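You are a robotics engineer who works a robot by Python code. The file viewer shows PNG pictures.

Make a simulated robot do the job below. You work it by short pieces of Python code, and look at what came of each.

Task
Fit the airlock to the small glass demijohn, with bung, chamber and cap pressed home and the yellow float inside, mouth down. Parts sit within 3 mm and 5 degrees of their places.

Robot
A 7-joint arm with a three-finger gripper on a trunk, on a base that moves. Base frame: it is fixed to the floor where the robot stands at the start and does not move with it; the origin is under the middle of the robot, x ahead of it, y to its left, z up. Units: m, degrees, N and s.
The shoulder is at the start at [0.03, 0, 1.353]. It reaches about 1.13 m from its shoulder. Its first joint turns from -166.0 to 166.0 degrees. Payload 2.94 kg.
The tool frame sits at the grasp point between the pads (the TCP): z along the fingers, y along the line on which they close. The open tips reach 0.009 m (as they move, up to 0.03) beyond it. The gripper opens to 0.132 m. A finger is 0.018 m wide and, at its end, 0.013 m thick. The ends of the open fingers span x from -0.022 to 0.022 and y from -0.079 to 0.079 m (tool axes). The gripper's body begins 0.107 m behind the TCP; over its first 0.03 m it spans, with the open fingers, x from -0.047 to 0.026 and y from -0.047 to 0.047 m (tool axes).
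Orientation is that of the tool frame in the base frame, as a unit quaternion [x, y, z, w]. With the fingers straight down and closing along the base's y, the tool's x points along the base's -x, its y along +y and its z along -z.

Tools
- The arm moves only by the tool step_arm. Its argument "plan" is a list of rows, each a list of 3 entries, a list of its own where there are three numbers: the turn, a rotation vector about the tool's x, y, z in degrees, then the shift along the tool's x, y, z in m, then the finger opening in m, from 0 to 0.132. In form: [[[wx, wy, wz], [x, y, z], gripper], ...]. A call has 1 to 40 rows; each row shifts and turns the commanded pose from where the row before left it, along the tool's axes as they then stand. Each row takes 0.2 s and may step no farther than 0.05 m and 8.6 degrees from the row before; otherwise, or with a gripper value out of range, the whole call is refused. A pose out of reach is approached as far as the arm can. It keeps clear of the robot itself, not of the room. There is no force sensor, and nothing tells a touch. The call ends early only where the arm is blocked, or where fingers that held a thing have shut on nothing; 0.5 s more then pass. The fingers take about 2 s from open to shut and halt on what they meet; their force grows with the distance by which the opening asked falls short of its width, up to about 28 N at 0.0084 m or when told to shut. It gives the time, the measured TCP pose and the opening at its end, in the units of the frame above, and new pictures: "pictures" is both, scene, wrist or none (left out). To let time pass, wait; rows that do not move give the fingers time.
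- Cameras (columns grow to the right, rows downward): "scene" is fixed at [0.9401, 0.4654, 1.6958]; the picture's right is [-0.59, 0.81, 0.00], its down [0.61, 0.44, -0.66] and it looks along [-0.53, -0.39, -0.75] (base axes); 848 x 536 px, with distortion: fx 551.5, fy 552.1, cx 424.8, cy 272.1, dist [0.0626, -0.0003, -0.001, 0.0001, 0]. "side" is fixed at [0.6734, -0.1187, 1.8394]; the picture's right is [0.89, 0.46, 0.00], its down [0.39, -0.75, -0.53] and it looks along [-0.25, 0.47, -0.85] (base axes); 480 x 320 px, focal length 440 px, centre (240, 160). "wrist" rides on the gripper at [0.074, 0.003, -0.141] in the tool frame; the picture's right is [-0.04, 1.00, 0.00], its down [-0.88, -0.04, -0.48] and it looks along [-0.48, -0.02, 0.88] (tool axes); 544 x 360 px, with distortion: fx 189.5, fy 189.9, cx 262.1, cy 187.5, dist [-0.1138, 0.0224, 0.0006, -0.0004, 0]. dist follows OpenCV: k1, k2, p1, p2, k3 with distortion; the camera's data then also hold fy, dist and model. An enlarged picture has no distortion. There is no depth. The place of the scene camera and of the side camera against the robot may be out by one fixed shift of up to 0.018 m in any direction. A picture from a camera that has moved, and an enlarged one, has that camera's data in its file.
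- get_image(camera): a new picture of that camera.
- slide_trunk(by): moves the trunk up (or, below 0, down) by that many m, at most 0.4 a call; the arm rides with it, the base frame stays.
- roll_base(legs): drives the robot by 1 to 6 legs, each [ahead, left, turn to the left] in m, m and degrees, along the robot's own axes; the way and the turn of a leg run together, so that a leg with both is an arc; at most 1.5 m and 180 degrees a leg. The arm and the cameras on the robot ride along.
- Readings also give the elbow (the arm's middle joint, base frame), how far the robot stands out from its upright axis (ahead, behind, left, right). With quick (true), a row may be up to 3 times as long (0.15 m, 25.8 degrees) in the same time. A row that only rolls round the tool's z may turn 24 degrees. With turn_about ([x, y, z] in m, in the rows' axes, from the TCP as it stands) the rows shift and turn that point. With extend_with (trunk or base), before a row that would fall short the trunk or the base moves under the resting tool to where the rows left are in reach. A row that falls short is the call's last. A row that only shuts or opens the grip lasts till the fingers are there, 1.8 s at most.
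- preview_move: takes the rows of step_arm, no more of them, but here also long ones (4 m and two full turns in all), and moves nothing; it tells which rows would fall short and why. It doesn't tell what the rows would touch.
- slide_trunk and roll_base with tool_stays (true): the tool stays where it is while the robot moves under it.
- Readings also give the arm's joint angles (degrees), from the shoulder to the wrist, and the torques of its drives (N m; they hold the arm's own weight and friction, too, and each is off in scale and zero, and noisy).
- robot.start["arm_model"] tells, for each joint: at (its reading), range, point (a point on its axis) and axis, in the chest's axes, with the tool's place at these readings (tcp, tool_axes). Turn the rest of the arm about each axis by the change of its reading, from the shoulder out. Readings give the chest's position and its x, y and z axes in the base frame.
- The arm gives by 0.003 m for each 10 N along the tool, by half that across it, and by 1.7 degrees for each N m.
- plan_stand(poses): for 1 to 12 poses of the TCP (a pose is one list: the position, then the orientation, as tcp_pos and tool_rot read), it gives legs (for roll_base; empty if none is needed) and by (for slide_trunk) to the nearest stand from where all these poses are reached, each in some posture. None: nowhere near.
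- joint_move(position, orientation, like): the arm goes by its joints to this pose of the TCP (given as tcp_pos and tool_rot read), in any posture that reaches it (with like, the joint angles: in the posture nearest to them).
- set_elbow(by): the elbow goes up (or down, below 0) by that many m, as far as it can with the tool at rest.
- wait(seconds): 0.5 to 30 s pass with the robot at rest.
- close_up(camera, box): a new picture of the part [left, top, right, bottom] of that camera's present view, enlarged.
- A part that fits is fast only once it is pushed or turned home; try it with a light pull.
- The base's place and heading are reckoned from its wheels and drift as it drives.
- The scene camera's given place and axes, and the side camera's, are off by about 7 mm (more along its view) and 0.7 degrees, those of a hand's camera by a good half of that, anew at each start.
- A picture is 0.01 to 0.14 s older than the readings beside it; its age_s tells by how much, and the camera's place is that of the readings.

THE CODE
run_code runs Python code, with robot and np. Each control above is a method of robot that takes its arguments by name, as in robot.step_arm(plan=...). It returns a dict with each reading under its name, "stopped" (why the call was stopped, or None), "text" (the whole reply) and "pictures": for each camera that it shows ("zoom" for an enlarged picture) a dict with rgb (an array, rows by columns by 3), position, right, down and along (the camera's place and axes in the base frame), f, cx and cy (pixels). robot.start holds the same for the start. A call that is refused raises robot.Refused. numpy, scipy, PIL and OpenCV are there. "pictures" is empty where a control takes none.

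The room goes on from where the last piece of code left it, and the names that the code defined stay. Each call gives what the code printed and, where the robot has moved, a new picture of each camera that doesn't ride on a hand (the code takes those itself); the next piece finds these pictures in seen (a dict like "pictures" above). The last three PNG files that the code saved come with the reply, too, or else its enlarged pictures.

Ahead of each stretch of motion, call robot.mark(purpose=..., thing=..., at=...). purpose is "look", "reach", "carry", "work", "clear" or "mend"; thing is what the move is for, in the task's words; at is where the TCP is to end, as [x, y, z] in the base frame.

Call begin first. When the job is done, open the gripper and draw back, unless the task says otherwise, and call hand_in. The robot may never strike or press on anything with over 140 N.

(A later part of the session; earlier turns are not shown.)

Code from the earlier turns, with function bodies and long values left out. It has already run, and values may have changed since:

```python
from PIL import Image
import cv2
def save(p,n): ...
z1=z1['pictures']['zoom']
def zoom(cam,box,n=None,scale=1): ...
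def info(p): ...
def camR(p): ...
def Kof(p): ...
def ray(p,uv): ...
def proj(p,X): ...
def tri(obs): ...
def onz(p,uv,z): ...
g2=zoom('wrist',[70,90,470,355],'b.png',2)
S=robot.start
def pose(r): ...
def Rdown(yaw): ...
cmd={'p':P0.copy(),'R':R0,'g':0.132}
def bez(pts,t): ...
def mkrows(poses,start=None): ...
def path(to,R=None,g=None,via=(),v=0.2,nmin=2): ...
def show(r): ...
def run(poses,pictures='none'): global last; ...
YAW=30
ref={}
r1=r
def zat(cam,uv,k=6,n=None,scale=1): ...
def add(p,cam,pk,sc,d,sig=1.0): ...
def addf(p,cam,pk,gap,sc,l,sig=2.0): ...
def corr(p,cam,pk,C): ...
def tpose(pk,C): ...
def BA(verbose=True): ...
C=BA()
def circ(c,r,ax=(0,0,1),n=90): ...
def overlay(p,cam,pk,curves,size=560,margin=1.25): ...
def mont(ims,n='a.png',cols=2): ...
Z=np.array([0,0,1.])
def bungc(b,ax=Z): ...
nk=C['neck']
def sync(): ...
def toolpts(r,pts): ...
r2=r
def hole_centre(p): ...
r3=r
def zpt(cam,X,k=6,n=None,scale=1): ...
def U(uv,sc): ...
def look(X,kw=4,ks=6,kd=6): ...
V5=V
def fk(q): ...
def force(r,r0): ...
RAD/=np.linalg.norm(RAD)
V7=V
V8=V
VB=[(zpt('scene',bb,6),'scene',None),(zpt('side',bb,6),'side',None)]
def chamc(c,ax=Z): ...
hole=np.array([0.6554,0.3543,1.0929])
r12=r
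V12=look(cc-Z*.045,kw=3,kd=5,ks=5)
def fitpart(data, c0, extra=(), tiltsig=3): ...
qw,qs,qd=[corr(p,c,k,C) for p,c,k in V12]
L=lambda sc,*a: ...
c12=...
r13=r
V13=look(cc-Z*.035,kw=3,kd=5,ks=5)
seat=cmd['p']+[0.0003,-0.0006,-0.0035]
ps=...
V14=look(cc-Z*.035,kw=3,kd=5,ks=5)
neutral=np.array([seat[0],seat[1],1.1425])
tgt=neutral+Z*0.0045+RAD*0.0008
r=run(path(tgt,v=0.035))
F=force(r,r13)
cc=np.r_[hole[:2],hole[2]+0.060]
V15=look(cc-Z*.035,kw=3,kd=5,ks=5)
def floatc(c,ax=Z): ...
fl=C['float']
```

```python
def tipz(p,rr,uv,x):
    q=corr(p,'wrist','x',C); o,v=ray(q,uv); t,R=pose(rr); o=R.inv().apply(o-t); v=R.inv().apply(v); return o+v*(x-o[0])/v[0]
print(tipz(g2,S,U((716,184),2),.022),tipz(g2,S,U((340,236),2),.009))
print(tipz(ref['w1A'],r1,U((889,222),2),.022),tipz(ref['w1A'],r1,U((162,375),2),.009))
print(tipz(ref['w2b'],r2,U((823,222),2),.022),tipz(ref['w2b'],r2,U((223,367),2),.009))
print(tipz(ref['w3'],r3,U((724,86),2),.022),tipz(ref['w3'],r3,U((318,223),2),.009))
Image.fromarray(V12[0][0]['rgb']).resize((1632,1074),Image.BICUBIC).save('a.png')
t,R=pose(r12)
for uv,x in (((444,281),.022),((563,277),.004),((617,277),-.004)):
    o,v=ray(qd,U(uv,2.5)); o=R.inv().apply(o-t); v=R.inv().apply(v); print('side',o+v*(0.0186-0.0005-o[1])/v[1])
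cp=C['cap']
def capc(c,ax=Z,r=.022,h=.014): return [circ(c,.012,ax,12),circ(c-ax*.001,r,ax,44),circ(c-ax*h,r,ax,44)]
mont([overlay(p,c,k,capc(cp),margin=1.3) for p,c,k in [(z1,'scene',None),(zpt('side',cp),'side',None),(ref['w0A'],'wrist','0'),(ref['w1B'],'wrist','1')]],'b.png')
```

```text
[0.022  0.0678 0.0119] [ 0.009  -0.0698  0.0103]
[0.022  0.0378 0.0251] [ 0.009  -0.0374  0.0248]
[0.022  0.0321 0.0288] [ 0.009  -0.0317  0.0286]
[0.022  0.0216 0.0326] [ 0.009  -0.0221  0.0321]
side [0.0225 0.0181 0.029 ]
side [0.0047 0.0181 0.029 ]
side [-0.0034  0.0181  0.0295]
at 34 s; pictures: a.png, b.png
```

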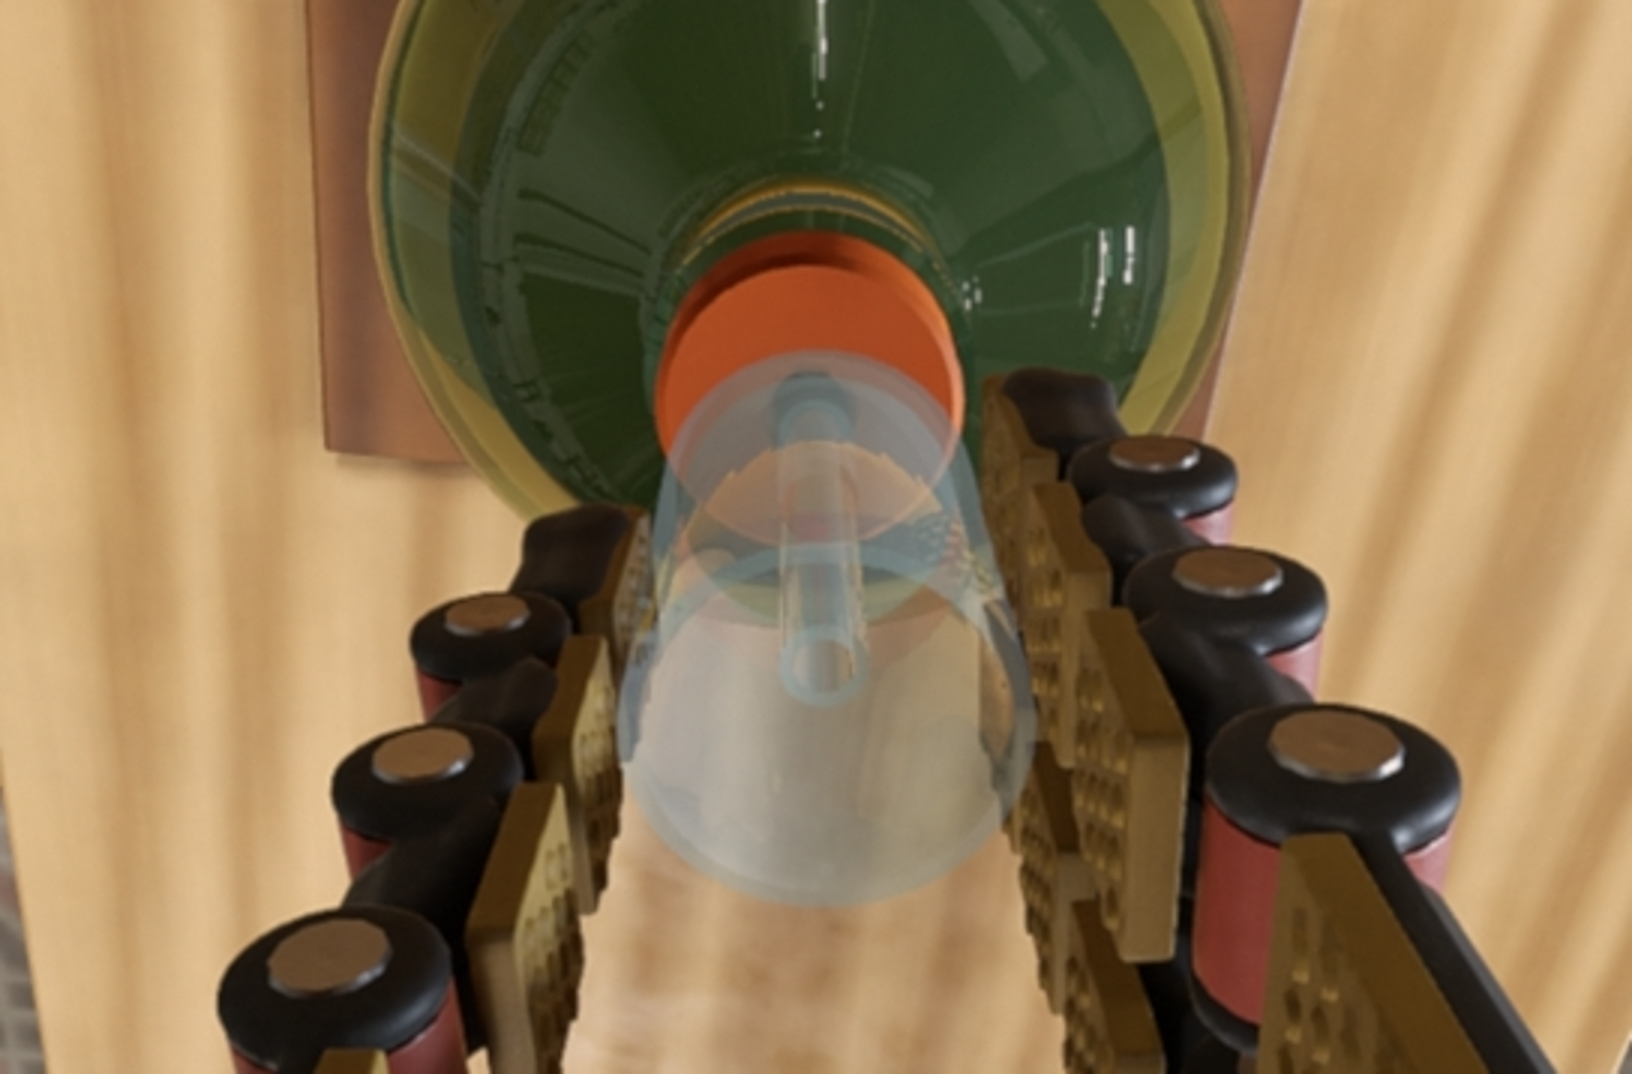

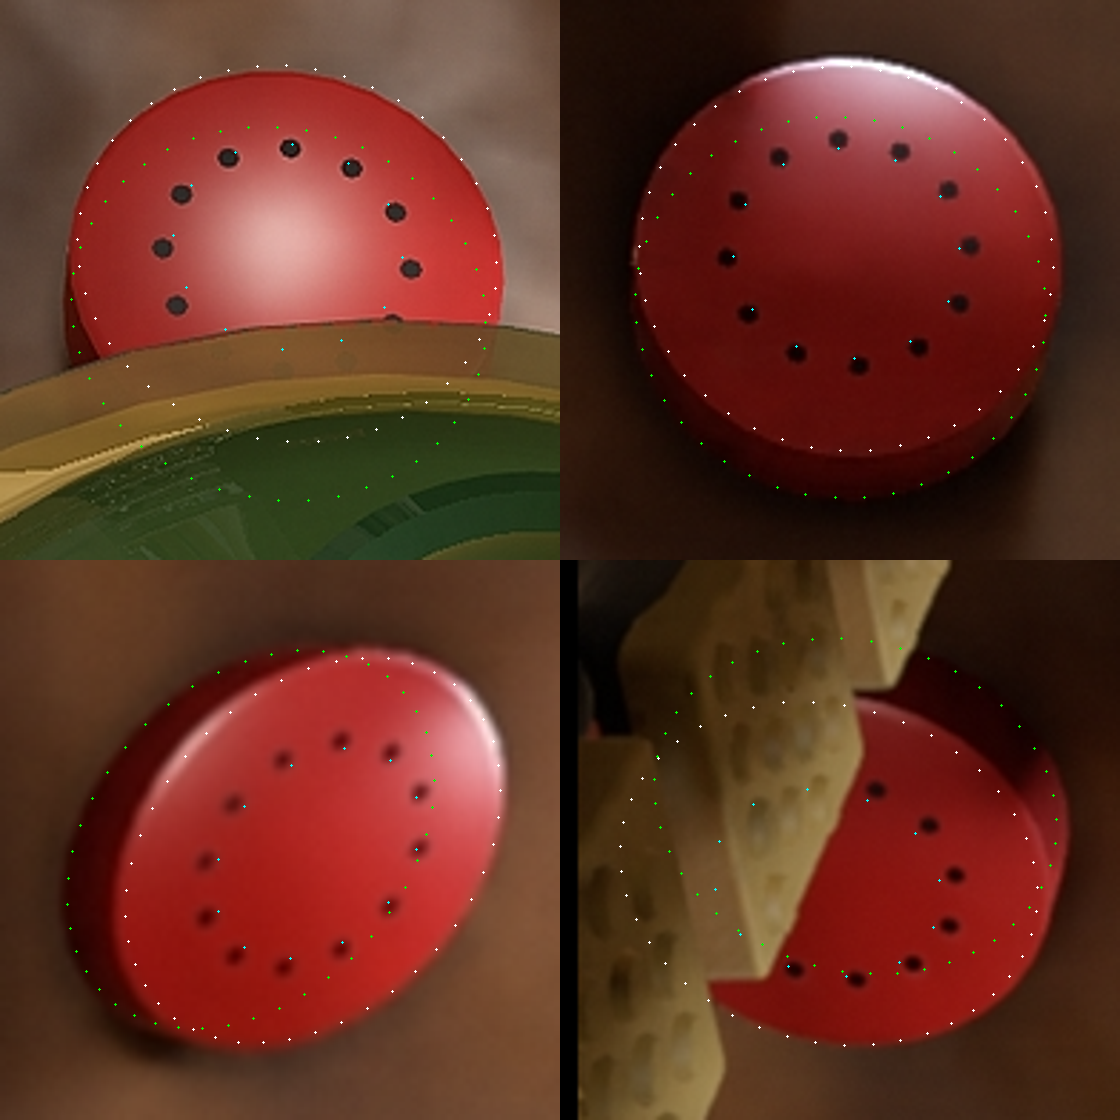

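```python
robot.mark(purpose='clear',thing='chamber',at=list(neutral))
r=run([(neutral+Z*0.002,cmd['R'],0.058)]*2)
assert r['finger_gap']>0.052
tgt=np.array([fl[0],fl[1],0.956])
robot.mark(purpose='reach',thing='yellow float',at=[fl[0],fl[1],0.924])
ps=path(tgt,via=[cmd['p']+Z*0.10,cmd['p']+Z*0.10-RAD*0.10,tgt+Z*0.20],v=0.22)
ps=[(q,Q,0.058 if i<len(ps)*0.5 else 0.046) for i,(q,Q,g) in enumerate(ps)]
r=run(ps); r16=r
V16=look(fl-Z*.015,kw=4,kd=6,ks=6)
mont([overlay(p,c,k,floatc(fl),margin=2) for p,c,k in V16])
VC=[(zpt('scene',cc-Z*.03,6),'scene',None),(zpt('side',cc-Z*.03,5),'side',None)]
mont([overlay(p,c,k,chamc(cc)+[circ(hole-Z*.0015,.0225,Z,40)],margin=1.2) for p,c,k in VC],'b.png')
```

```text
t 35.1 stopped None tcp [0.657  0.3555 1.1457] err mm [0.7 0.3 1.2] rot err [-0.14  0.08 -0.09] gap 0.0576
   q [-29.5, 35.8, 23.7, 63.9, 0.0, 56.4, -0.6] tau [0.8, -28.82, -22.08, -8.87, 0.15, -0.05, 0.03] chest [0.0074, 0.0061, 1.3521]
t 38.4 stopped None tcp [0.4017 0.3634 0.9562] err mm [2.  2.8 0.2] rot err [-0.11 -0.03 -0.2 ] gap 0.0456
   q [-44.2, 25.2, 44.4, 88.4, -0.1, 21.7, 14.4] tau [0.22, -21.73, -18.12, -4.11, 0.05, -0.02, 0.14] chest [0.0037, 0.0071, 1.3509]
at 38 s; pictures: scene, side, a.png, b.png
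```

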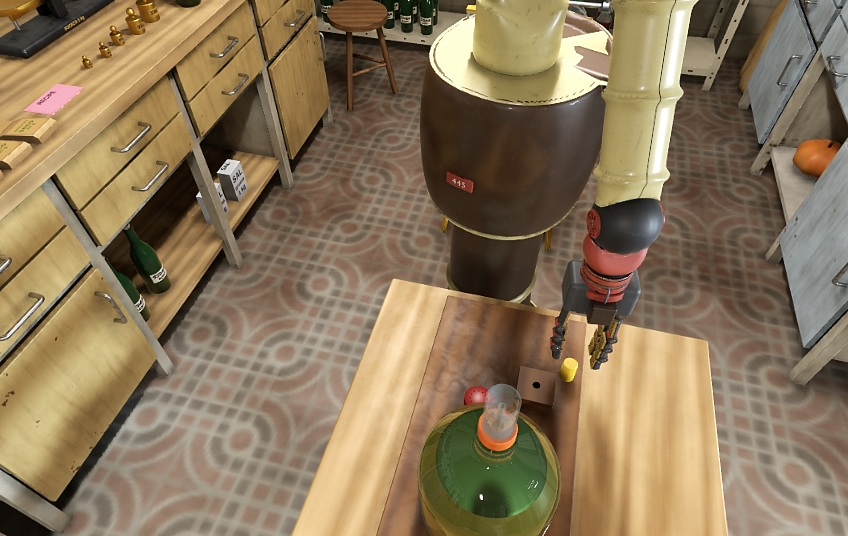

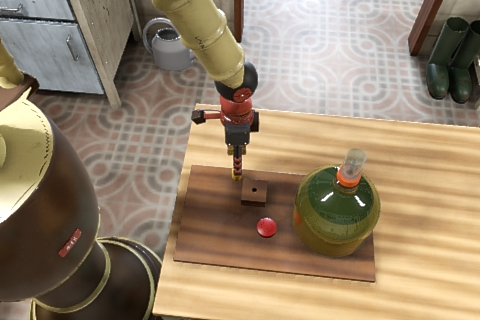

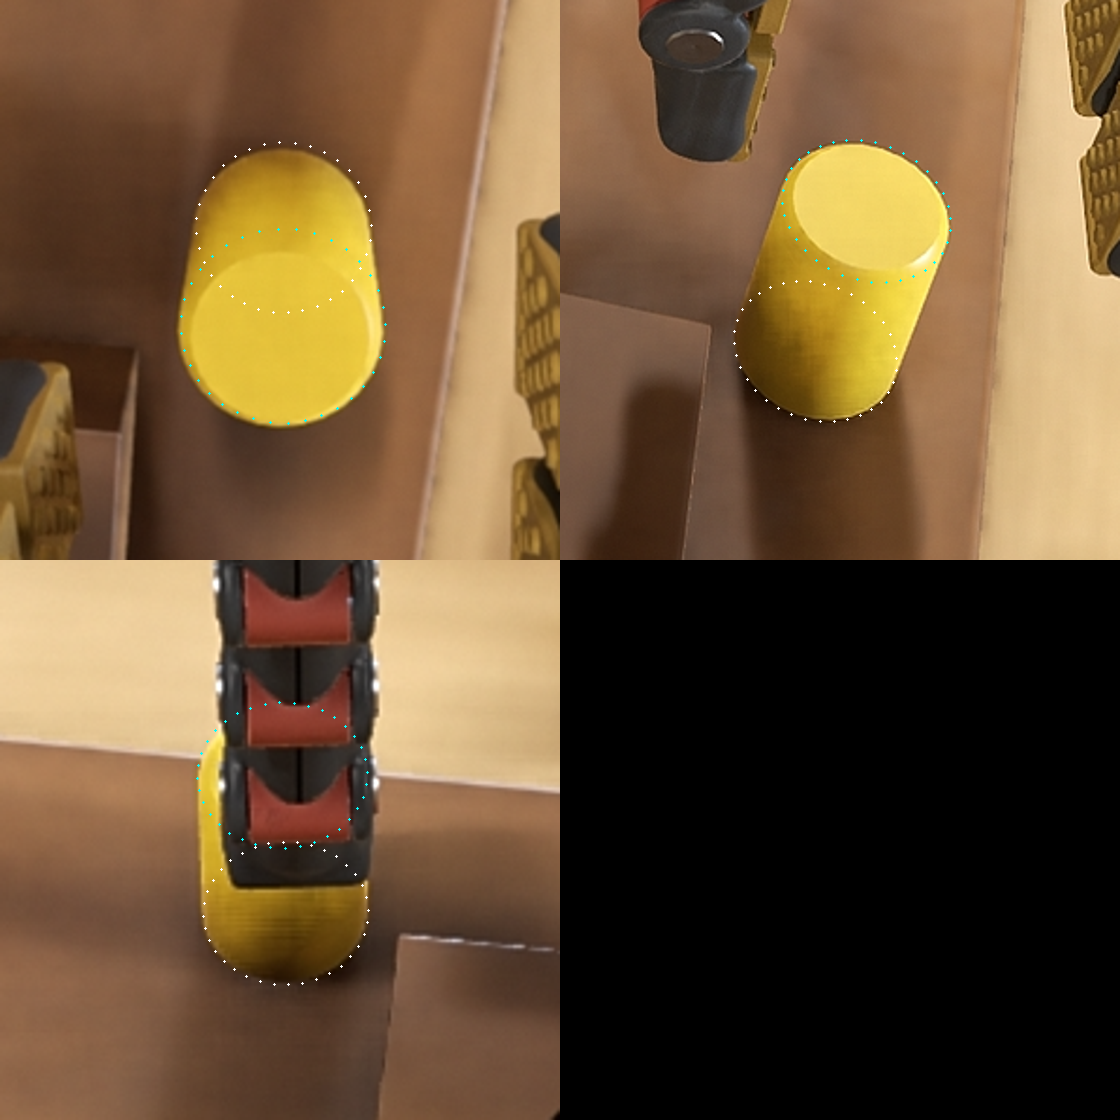

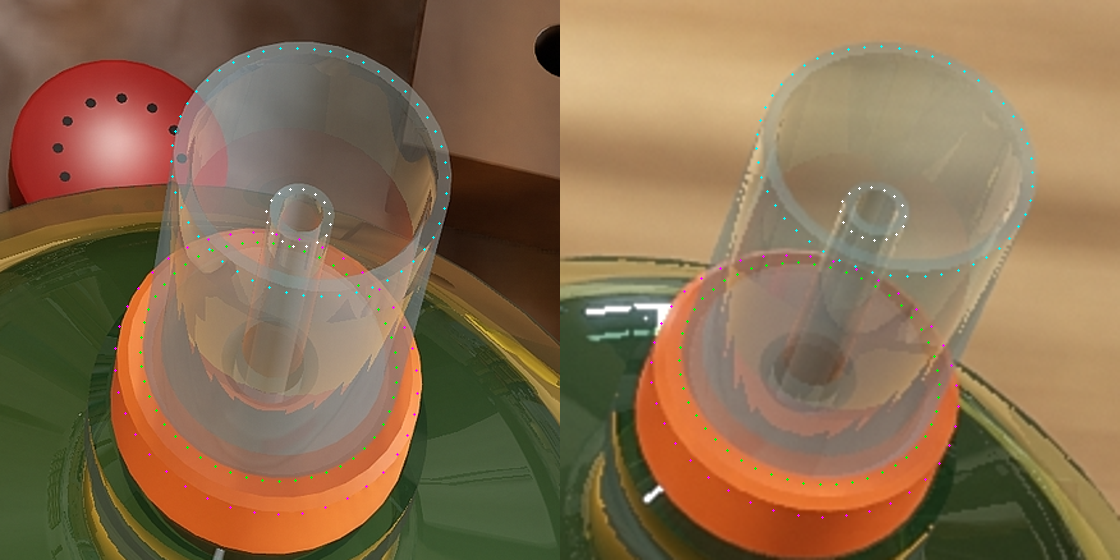

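```python
def view(p,cam,X,half=0.032,size=480):
    q=corr(p,cam,'x',C); c=proj(q,X)[0]; d=(np.array(X)-q['position'])@q['along']; s=half*q['f']/d/(size/2)
    M=np.array([[s,0,c[0]-s*size/2],[0,s,c[1]-s*size/2]])
    im=cv2.warpAffine(p['rgb'],M,(size,size),flags=cv2.INTER_CUBIC|cv2.WARP_INVERSE_MAP)
    return im,(lambda P:(proj(q,P)-M[:,2])/s),(lambda uv:np.array(uv)*s+M[:,2]),q
def viewo(p,cam,X,curves,half=0.032,size=480):
    im,f,_,_=view(p,cam,X,half,size); im=im.copy()
    cols=[(0,255,255),(255,255,255),(0,255,0),(255,0,255),(0,0,255),(255,255,0)]
    for i,cu in enumerate(curves):
        for a in f(cu): cv2.circle(im,(int(round(a[0])),int(round(a[1]))),1,cols[i%6],-1)
    return im
cur=chamc(cc)+[circ(hole-Z*.016,.0225,Z,40)]
mont([viewo(p,'scene',cc-Z*.035,cur,0.04,600) for p in (V13[1][0],V14[1][0],V15[1][0],VC[0][0])],'a.png')
mont([viewo(p,'side',cc-Z*.035,cur,0.042,600) for p in (V13[2][0],V14[2][0],V15[2][0],VC[1][0])],'b.png')
```

```text
at 38 s; pictures: a.png, b.png
```

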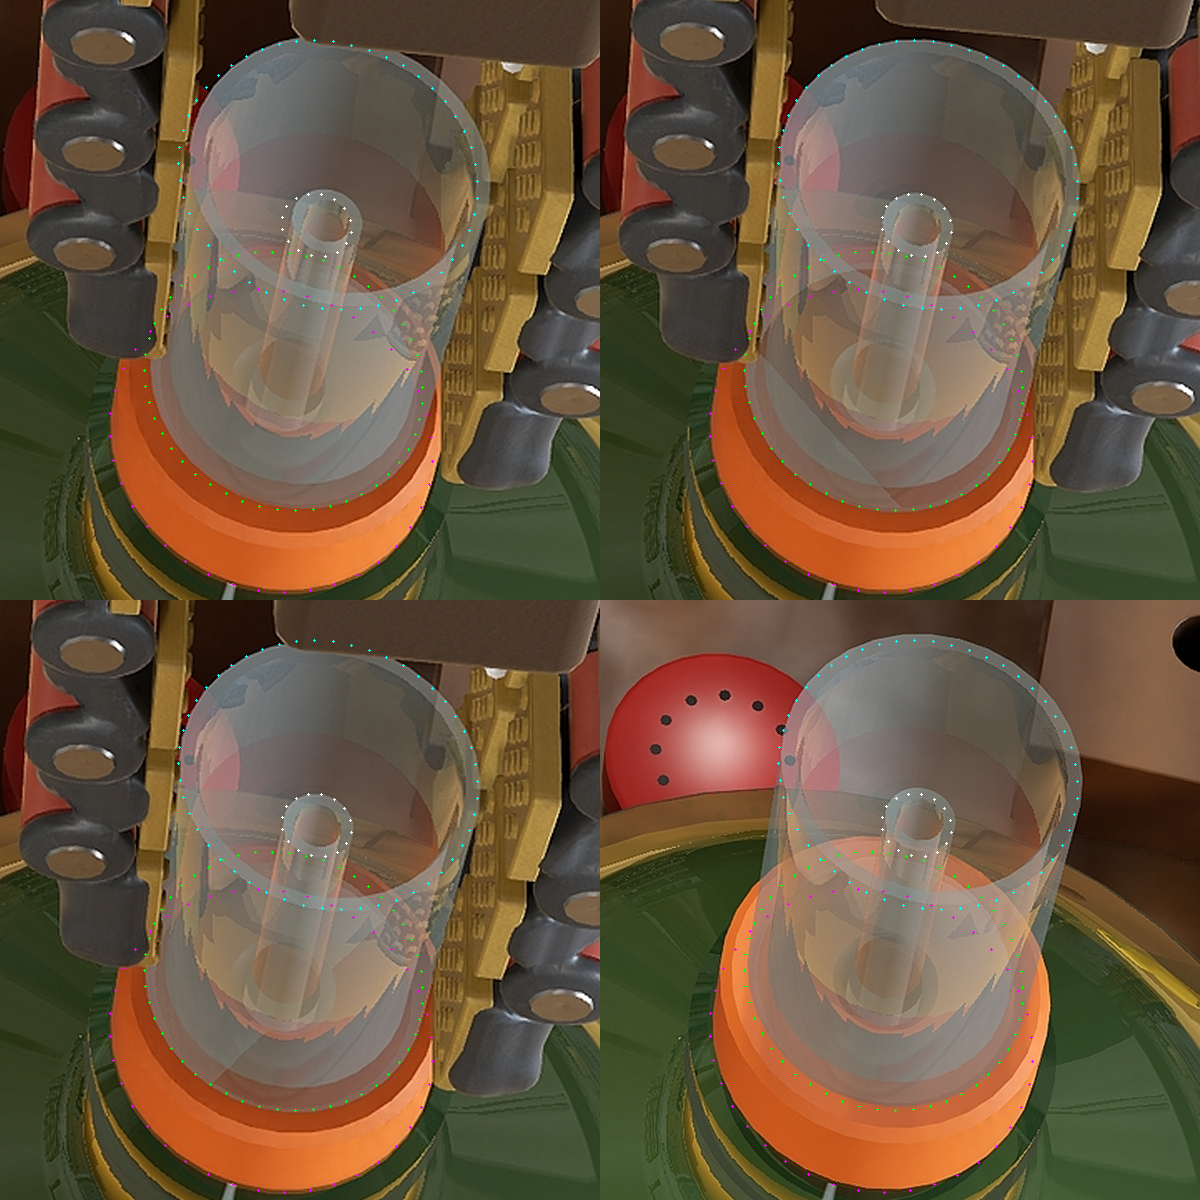

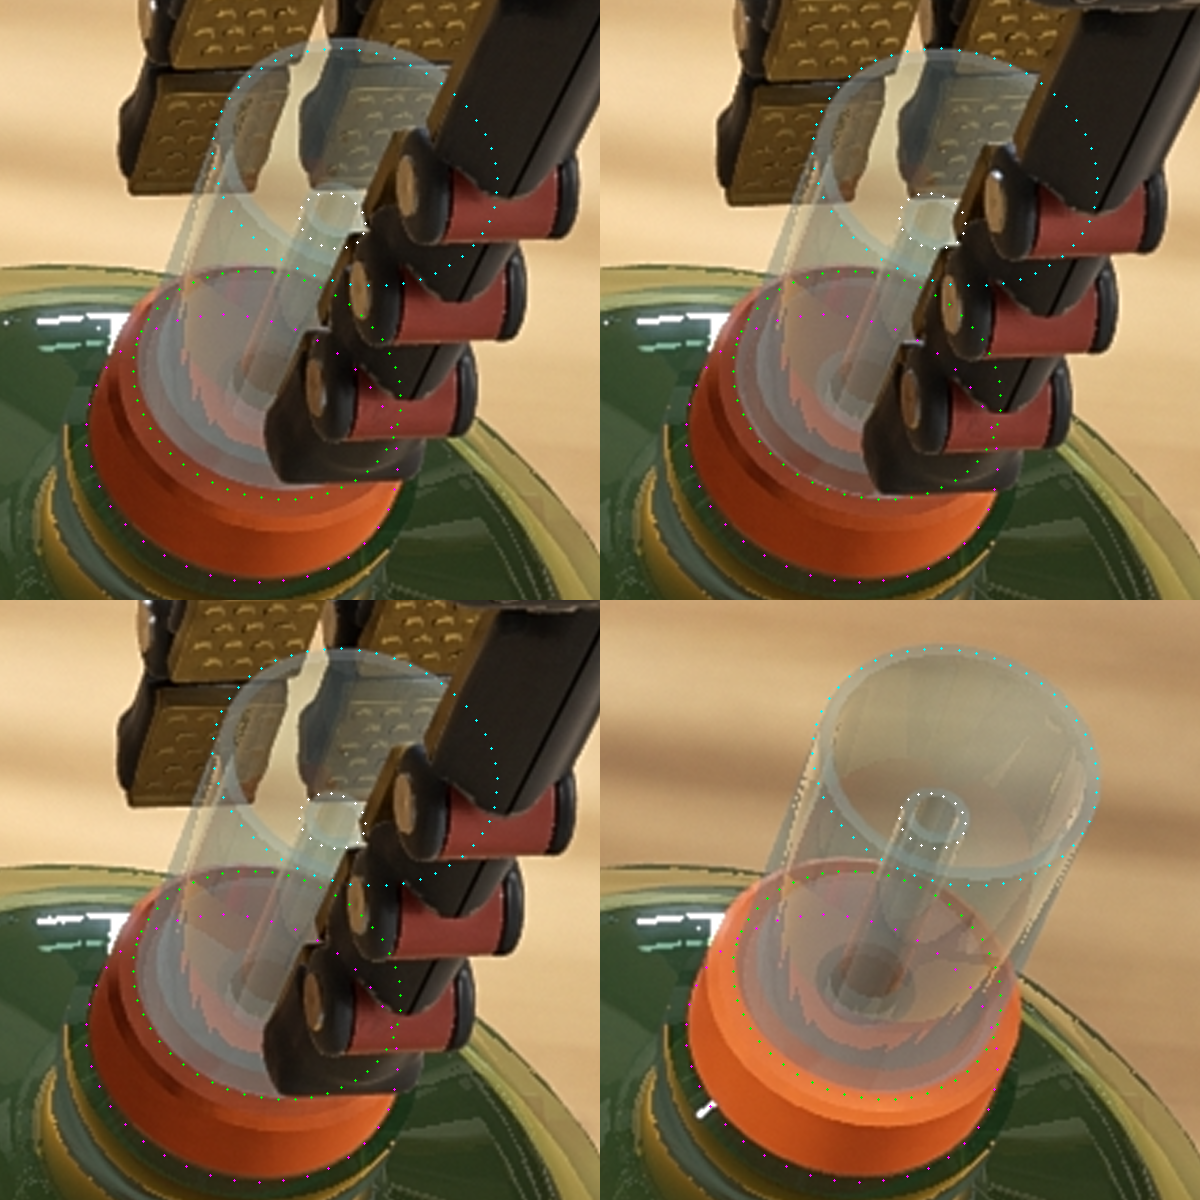

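```python
cur=[circ(hole-Z*.0015,.0225,Z,60),circ(hole-Z*.016,.0225,Z,60),circ(nk-Z*.001,.0255,Z,50)]
VC2=[(zpt('scene',hole,6),'scene',None),(zpt('side',hole,6),'side',None)]
sets=[('V5',V5[1:]),('V7',V7[1:]),('V8',V8[1:]),('VB',VB),('V12',V12[1:]),('V14',V14[1:]),('V15',V15[1:]),('VC',VC),('VC2',VC2)]
def lab(im,t): cv2.putText(im,t,(5,20),0,0.7,(255,255,255),2); return im
mont([lab(viewo(v[0][0],'scene',hole-Z*.012,cur,0.03,440),n) for n,v in sets],'a.png',3)
mont([lab(viewo(v[1][0],'side',hole-Z*.012,cur,0.03,440),n) for n,v in sets],'b.png',3)
for n,v in sets:
    out=[]
    for (p,cam,_) in v:
        im=view(p,cam,hole-Z*.012,0.03,600)[0].astype(float)
        col=(im[:,270:300,0]-im[:,270:300,1]).mean(1); seg=col[470:570]; g=-np.diff(seg); i=g.argmax(); w=g[i-3:i+4]; out.append(round((470+(np.arange(i-3,i+4)*w).sum()/w.sum())*0.1,2))
    print(n,out)
```

```text
V5 [np.float64(53.28), np.float64(47.57)]
V7 [np.float64(52.9), np.float64(51.48)]
V8 [np.float64(52.91), np.float64(52.84)]
VB [np.float64(52.82), np.float64(50.78)]
V12 [np.float64(52.91), np.float64(50.69)]
V14 [np.float64(53.0), np.float64(50.69)]
V15 [np.float64(52.75), np.float64(50.33)]
VC [np.float64(52.63), np.float64(50.33)]
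VC2 [np.float64(52.63), np.float64(50.41)]
at 38 s; pictures: a.png, b.png
```

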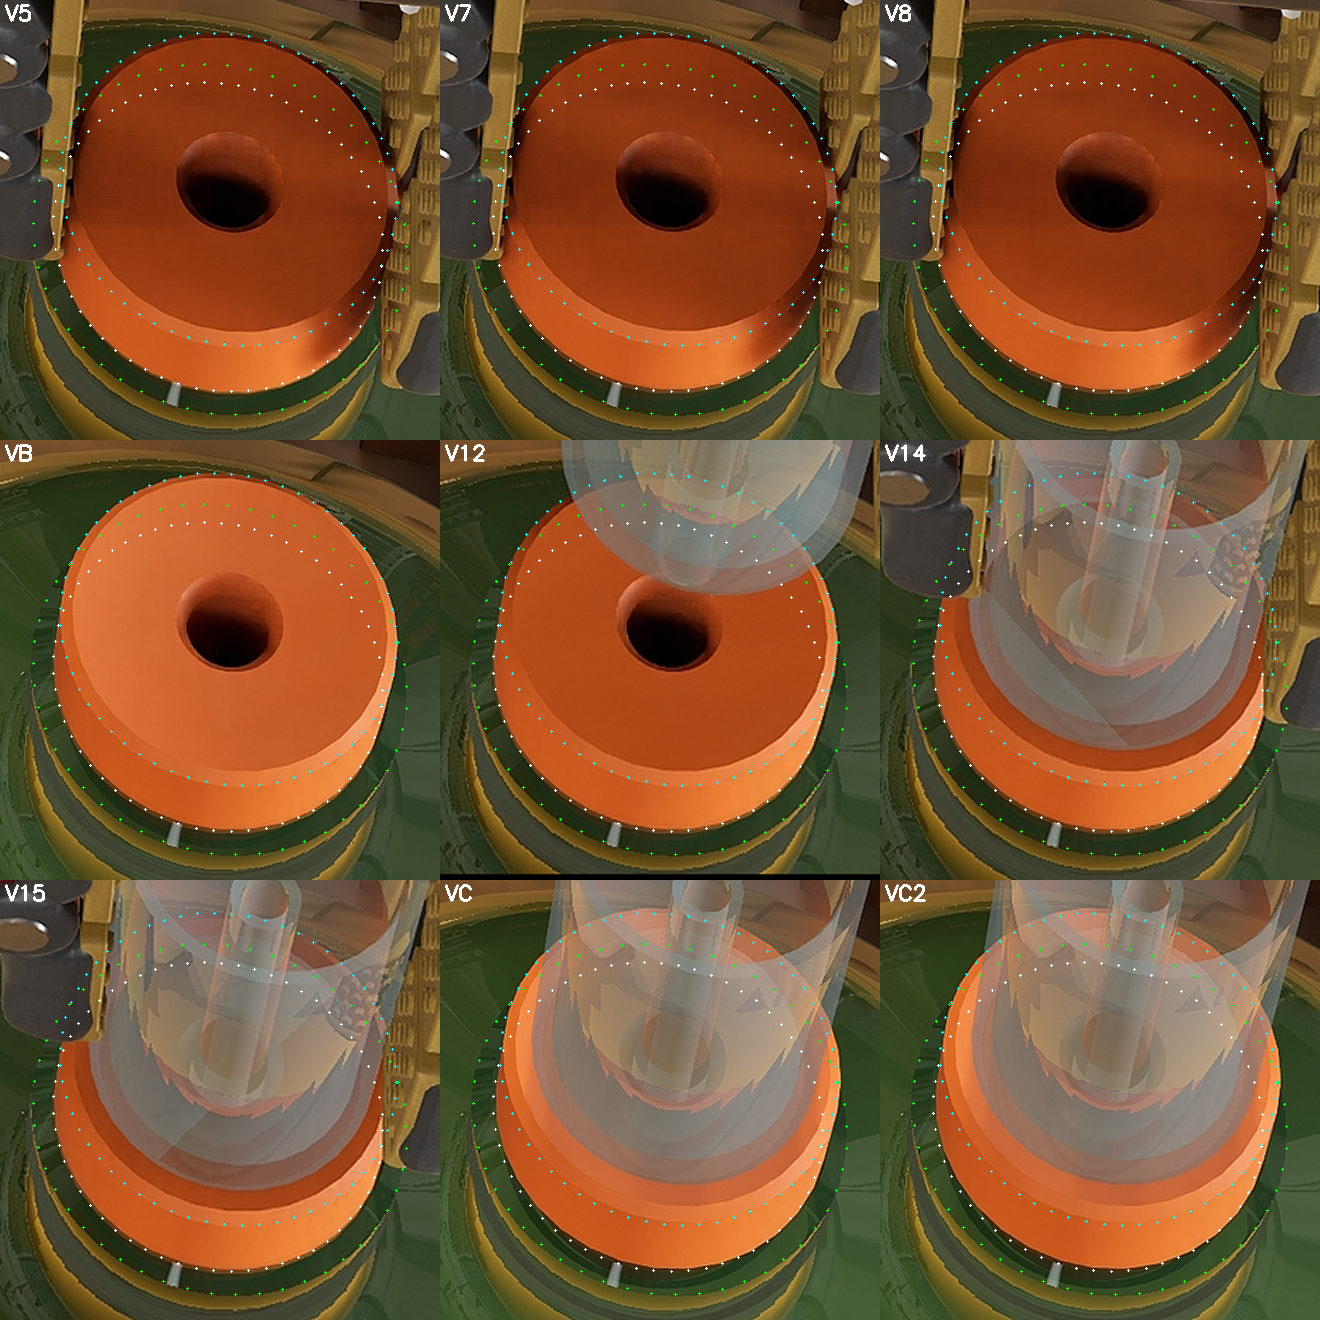

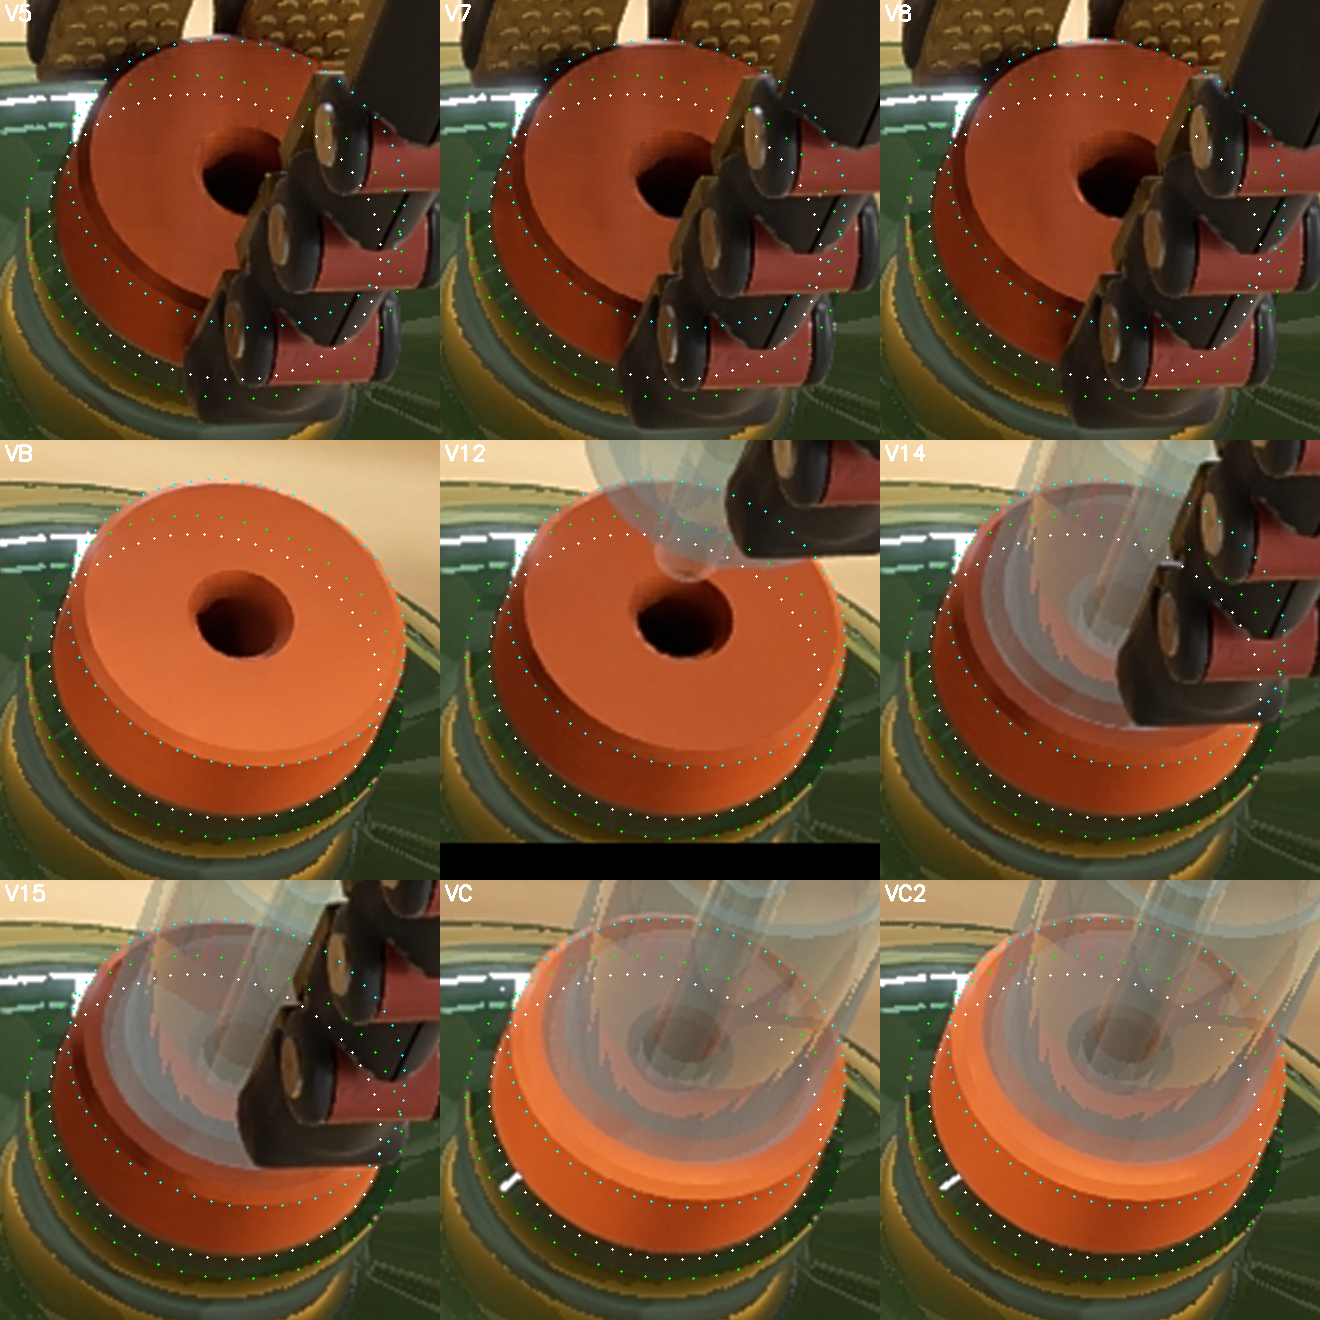

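```python
sync()
tgt=np.array([0.4002,0.3610,0.924])
robot.mark(purpose='reach',thing='yellow float',at=list(tgt))
r=run(path(tgt,via=[tgt+Z*0.02],g=0.040,v=0.06)); r17=r
V17=look(fl-Z*.015,kw=4,kd=6,ks=6)
def tips(r,z=0.030):
    g=r['finger_gap']/2
    return toolpts(r,[[x,g,z] for x in (.022,.004,-.004,-.022)]+[[x,-g,z] for x in (.009,-.009)])
mont([viewo(p,c,fl-Z*.015,floatc(fl)+[tips(r)],0.04,560) for p,c,k in V17])
```

```text
t 39.8 stopped None tcp [0.3977 0.358  0.9249] err mm [-2.5 -3.   0.9] rot err [-0.11 -0.03 -0.2 ] gap 0.0395
   q [-44.3, 28.1, 45.7, 86.9, -0.1, 19.0, 14.5] tau [-0.18, -21.92, -17.48, -3.88, -0.08, -0.23, 0.08] chest [0.0038, 0.007, 1.3509]
at 40 s; pictures: scene, side, a.png
```

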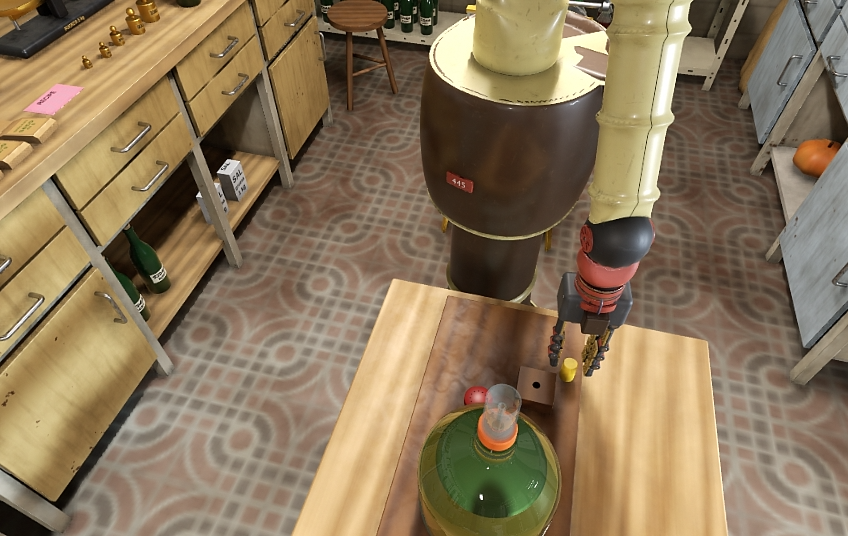

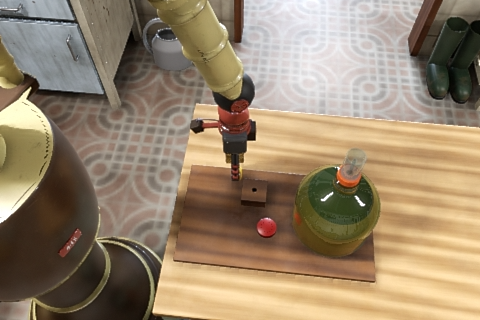

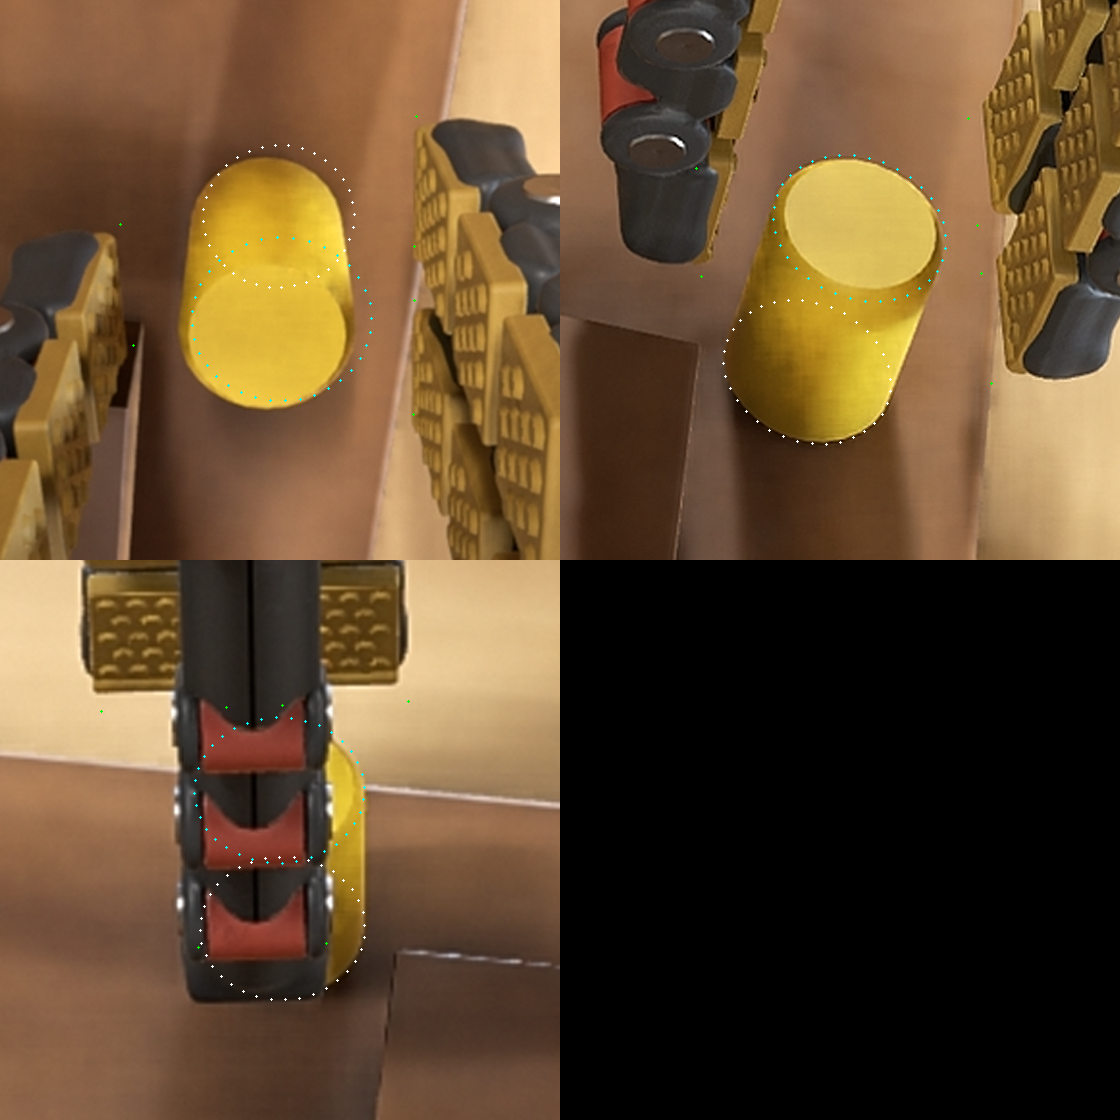

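```python
FW=np.array([np.cos(np.radians(YAW)),np.sin(np.radians(YAW)),0]); LT=np.cross(Z,FW)
tgt=cmd['p']+FW*0.0036-Z*0.001
robot.mark(purpose='reach',thing='yellow float',at=[0.400,0.3605,0.924])
r=run(path(tgt,v=0.03)+[(tgt,cmd['R'],0.018)]); r18=r
V18=look(fl-Z*.015,kw=4,kd=6,ks=6)
mont([viewo(p,c,fl-Z*.015,floatc(fl)+[tips(r)],0.04,560) for p,c,k in V18])
VC3=[(zpt('scene',hole,6),'scene',None),(zpt('side',hole,6),'side',None)]
mont([viewo(p,c,hole-Z*.012,cur,0.03,440) for p,c,k in VC2+VC3],'b.png')
```

```text
t 41.3 stopped None tcp [0.4018 0.3603 0.9242] err mm [-1.5 -2.5  1.2] rot err [-0.14  0.08 -0.2 ] gap 0.0228
   q [-44.1, 28.7, 45.4, 86.3, -0.1, 19.5, 14.3] tau [0.53, -22.37, -17.59, -4.2, -0.07, -0.1, -0.01] chest [0.0039, 0.0072, 1.3509]
at 41 s; pictures: scene, side, a.png, b.png
```

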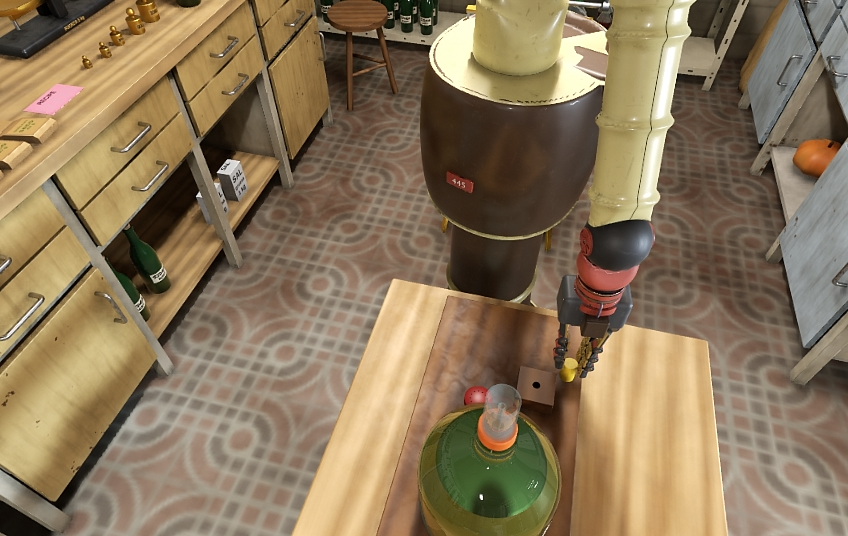

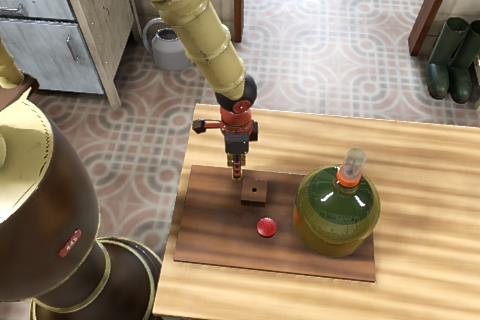

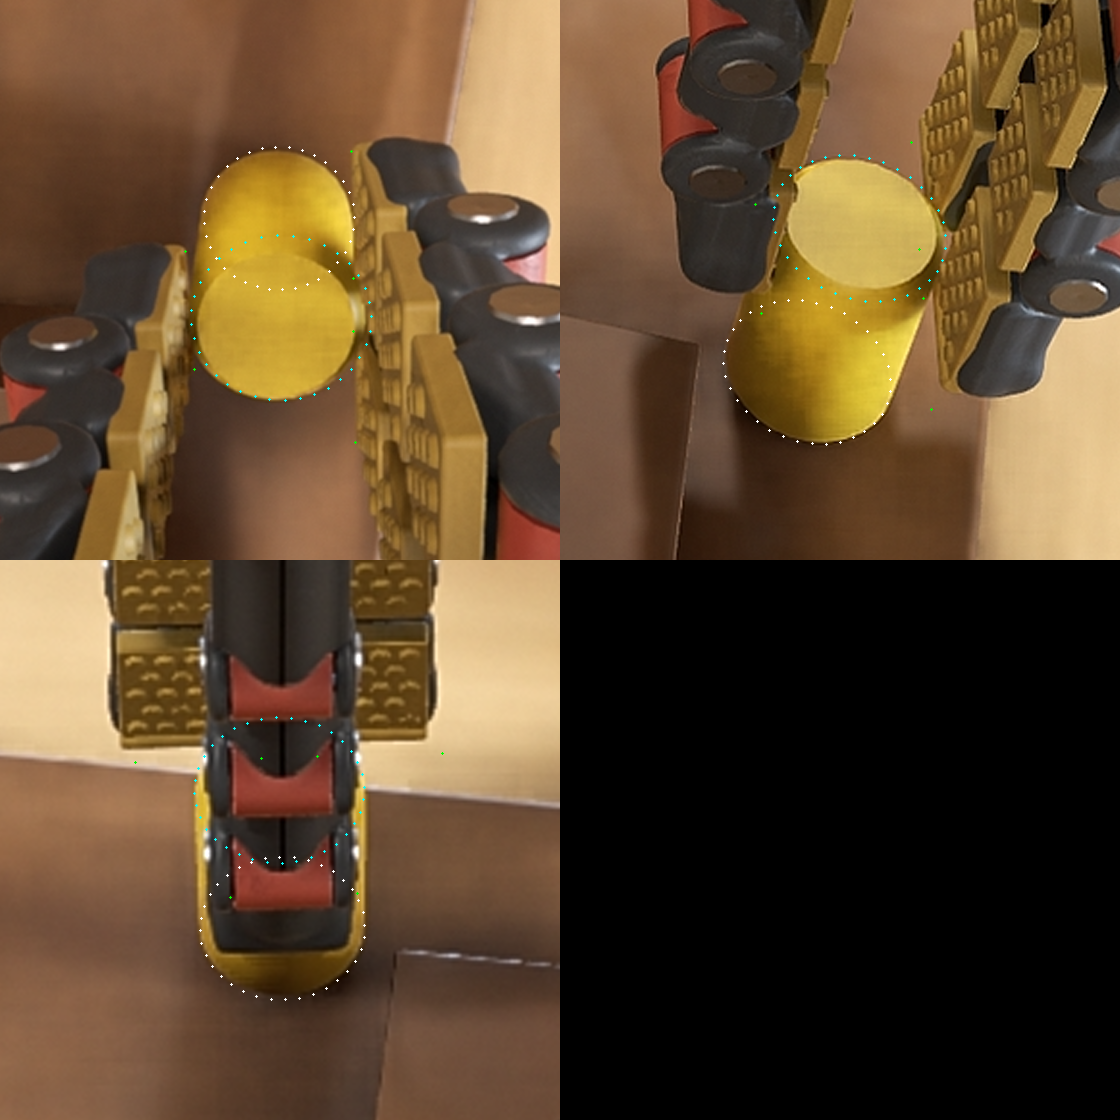

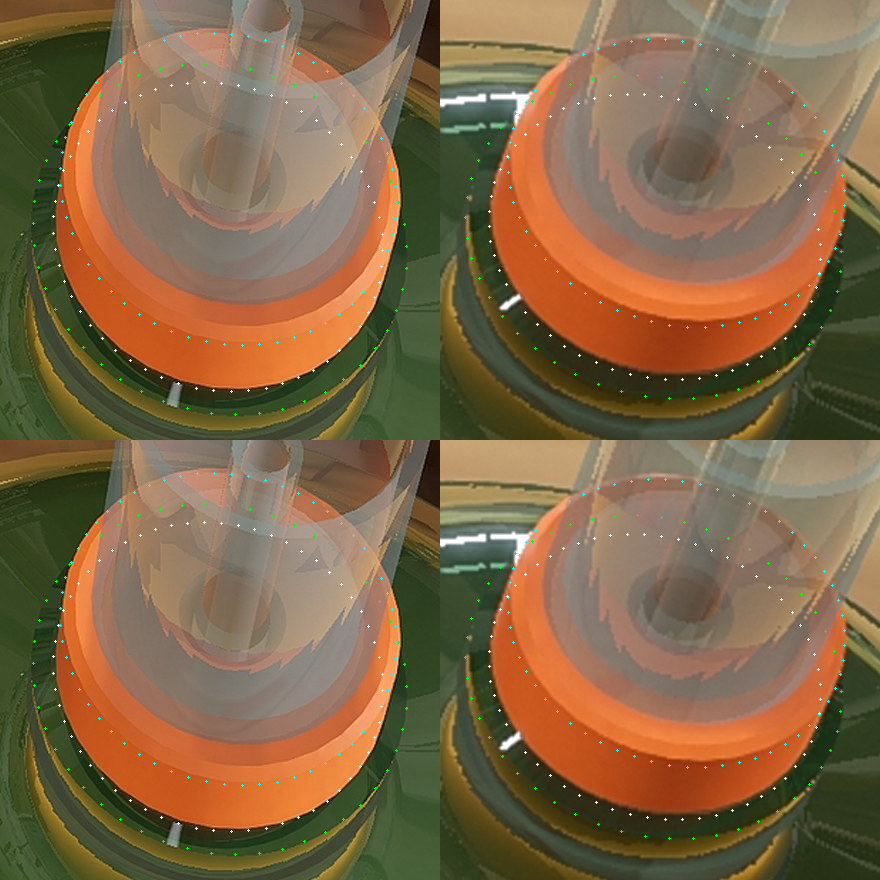

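```python
cmd['p']=np.array([0.3997,0.3606,0.9242]); p=cmd['p']
tgt=np.array([0.6560,0.3545,1.229])
robot.mark(purpose='carry',thing='yellow float',at=list(tgt))
r=run(path(tgt,via=[p+Z*0.30,tgt+[-0.07,0,0.06]],v=0.2)); r19=r
f19=pose(r)[0]-Z*0.0211
ch2=cc+Z*0.002
V19=look(ch2+Z*.02,kw=4,kd=5,ks=5)
mont([viewo(p,c,ch2+Z*.02,floatc(f19)+chamc(ch2)[:2],0.042,600) for p,c,k in V19])
```

```text
t 45.1 stopped None tcp [0.6579 0.354  1.2289] err mm [ 1.9 -0.5 -0.1] rot err [-0.14  0.08 -0.2 ] gap 0.0228
   q [-29.4, 32.1, 20.3, 63.4, 0.0, 63.9, -0.5] tau [0.38, -28.04, -22.84, -9.3, -0.07, -0.11, 0.1] chest [0.0075, 0.0055, 1.3507]
at 45 s; pictures: scene, side, a.png
```

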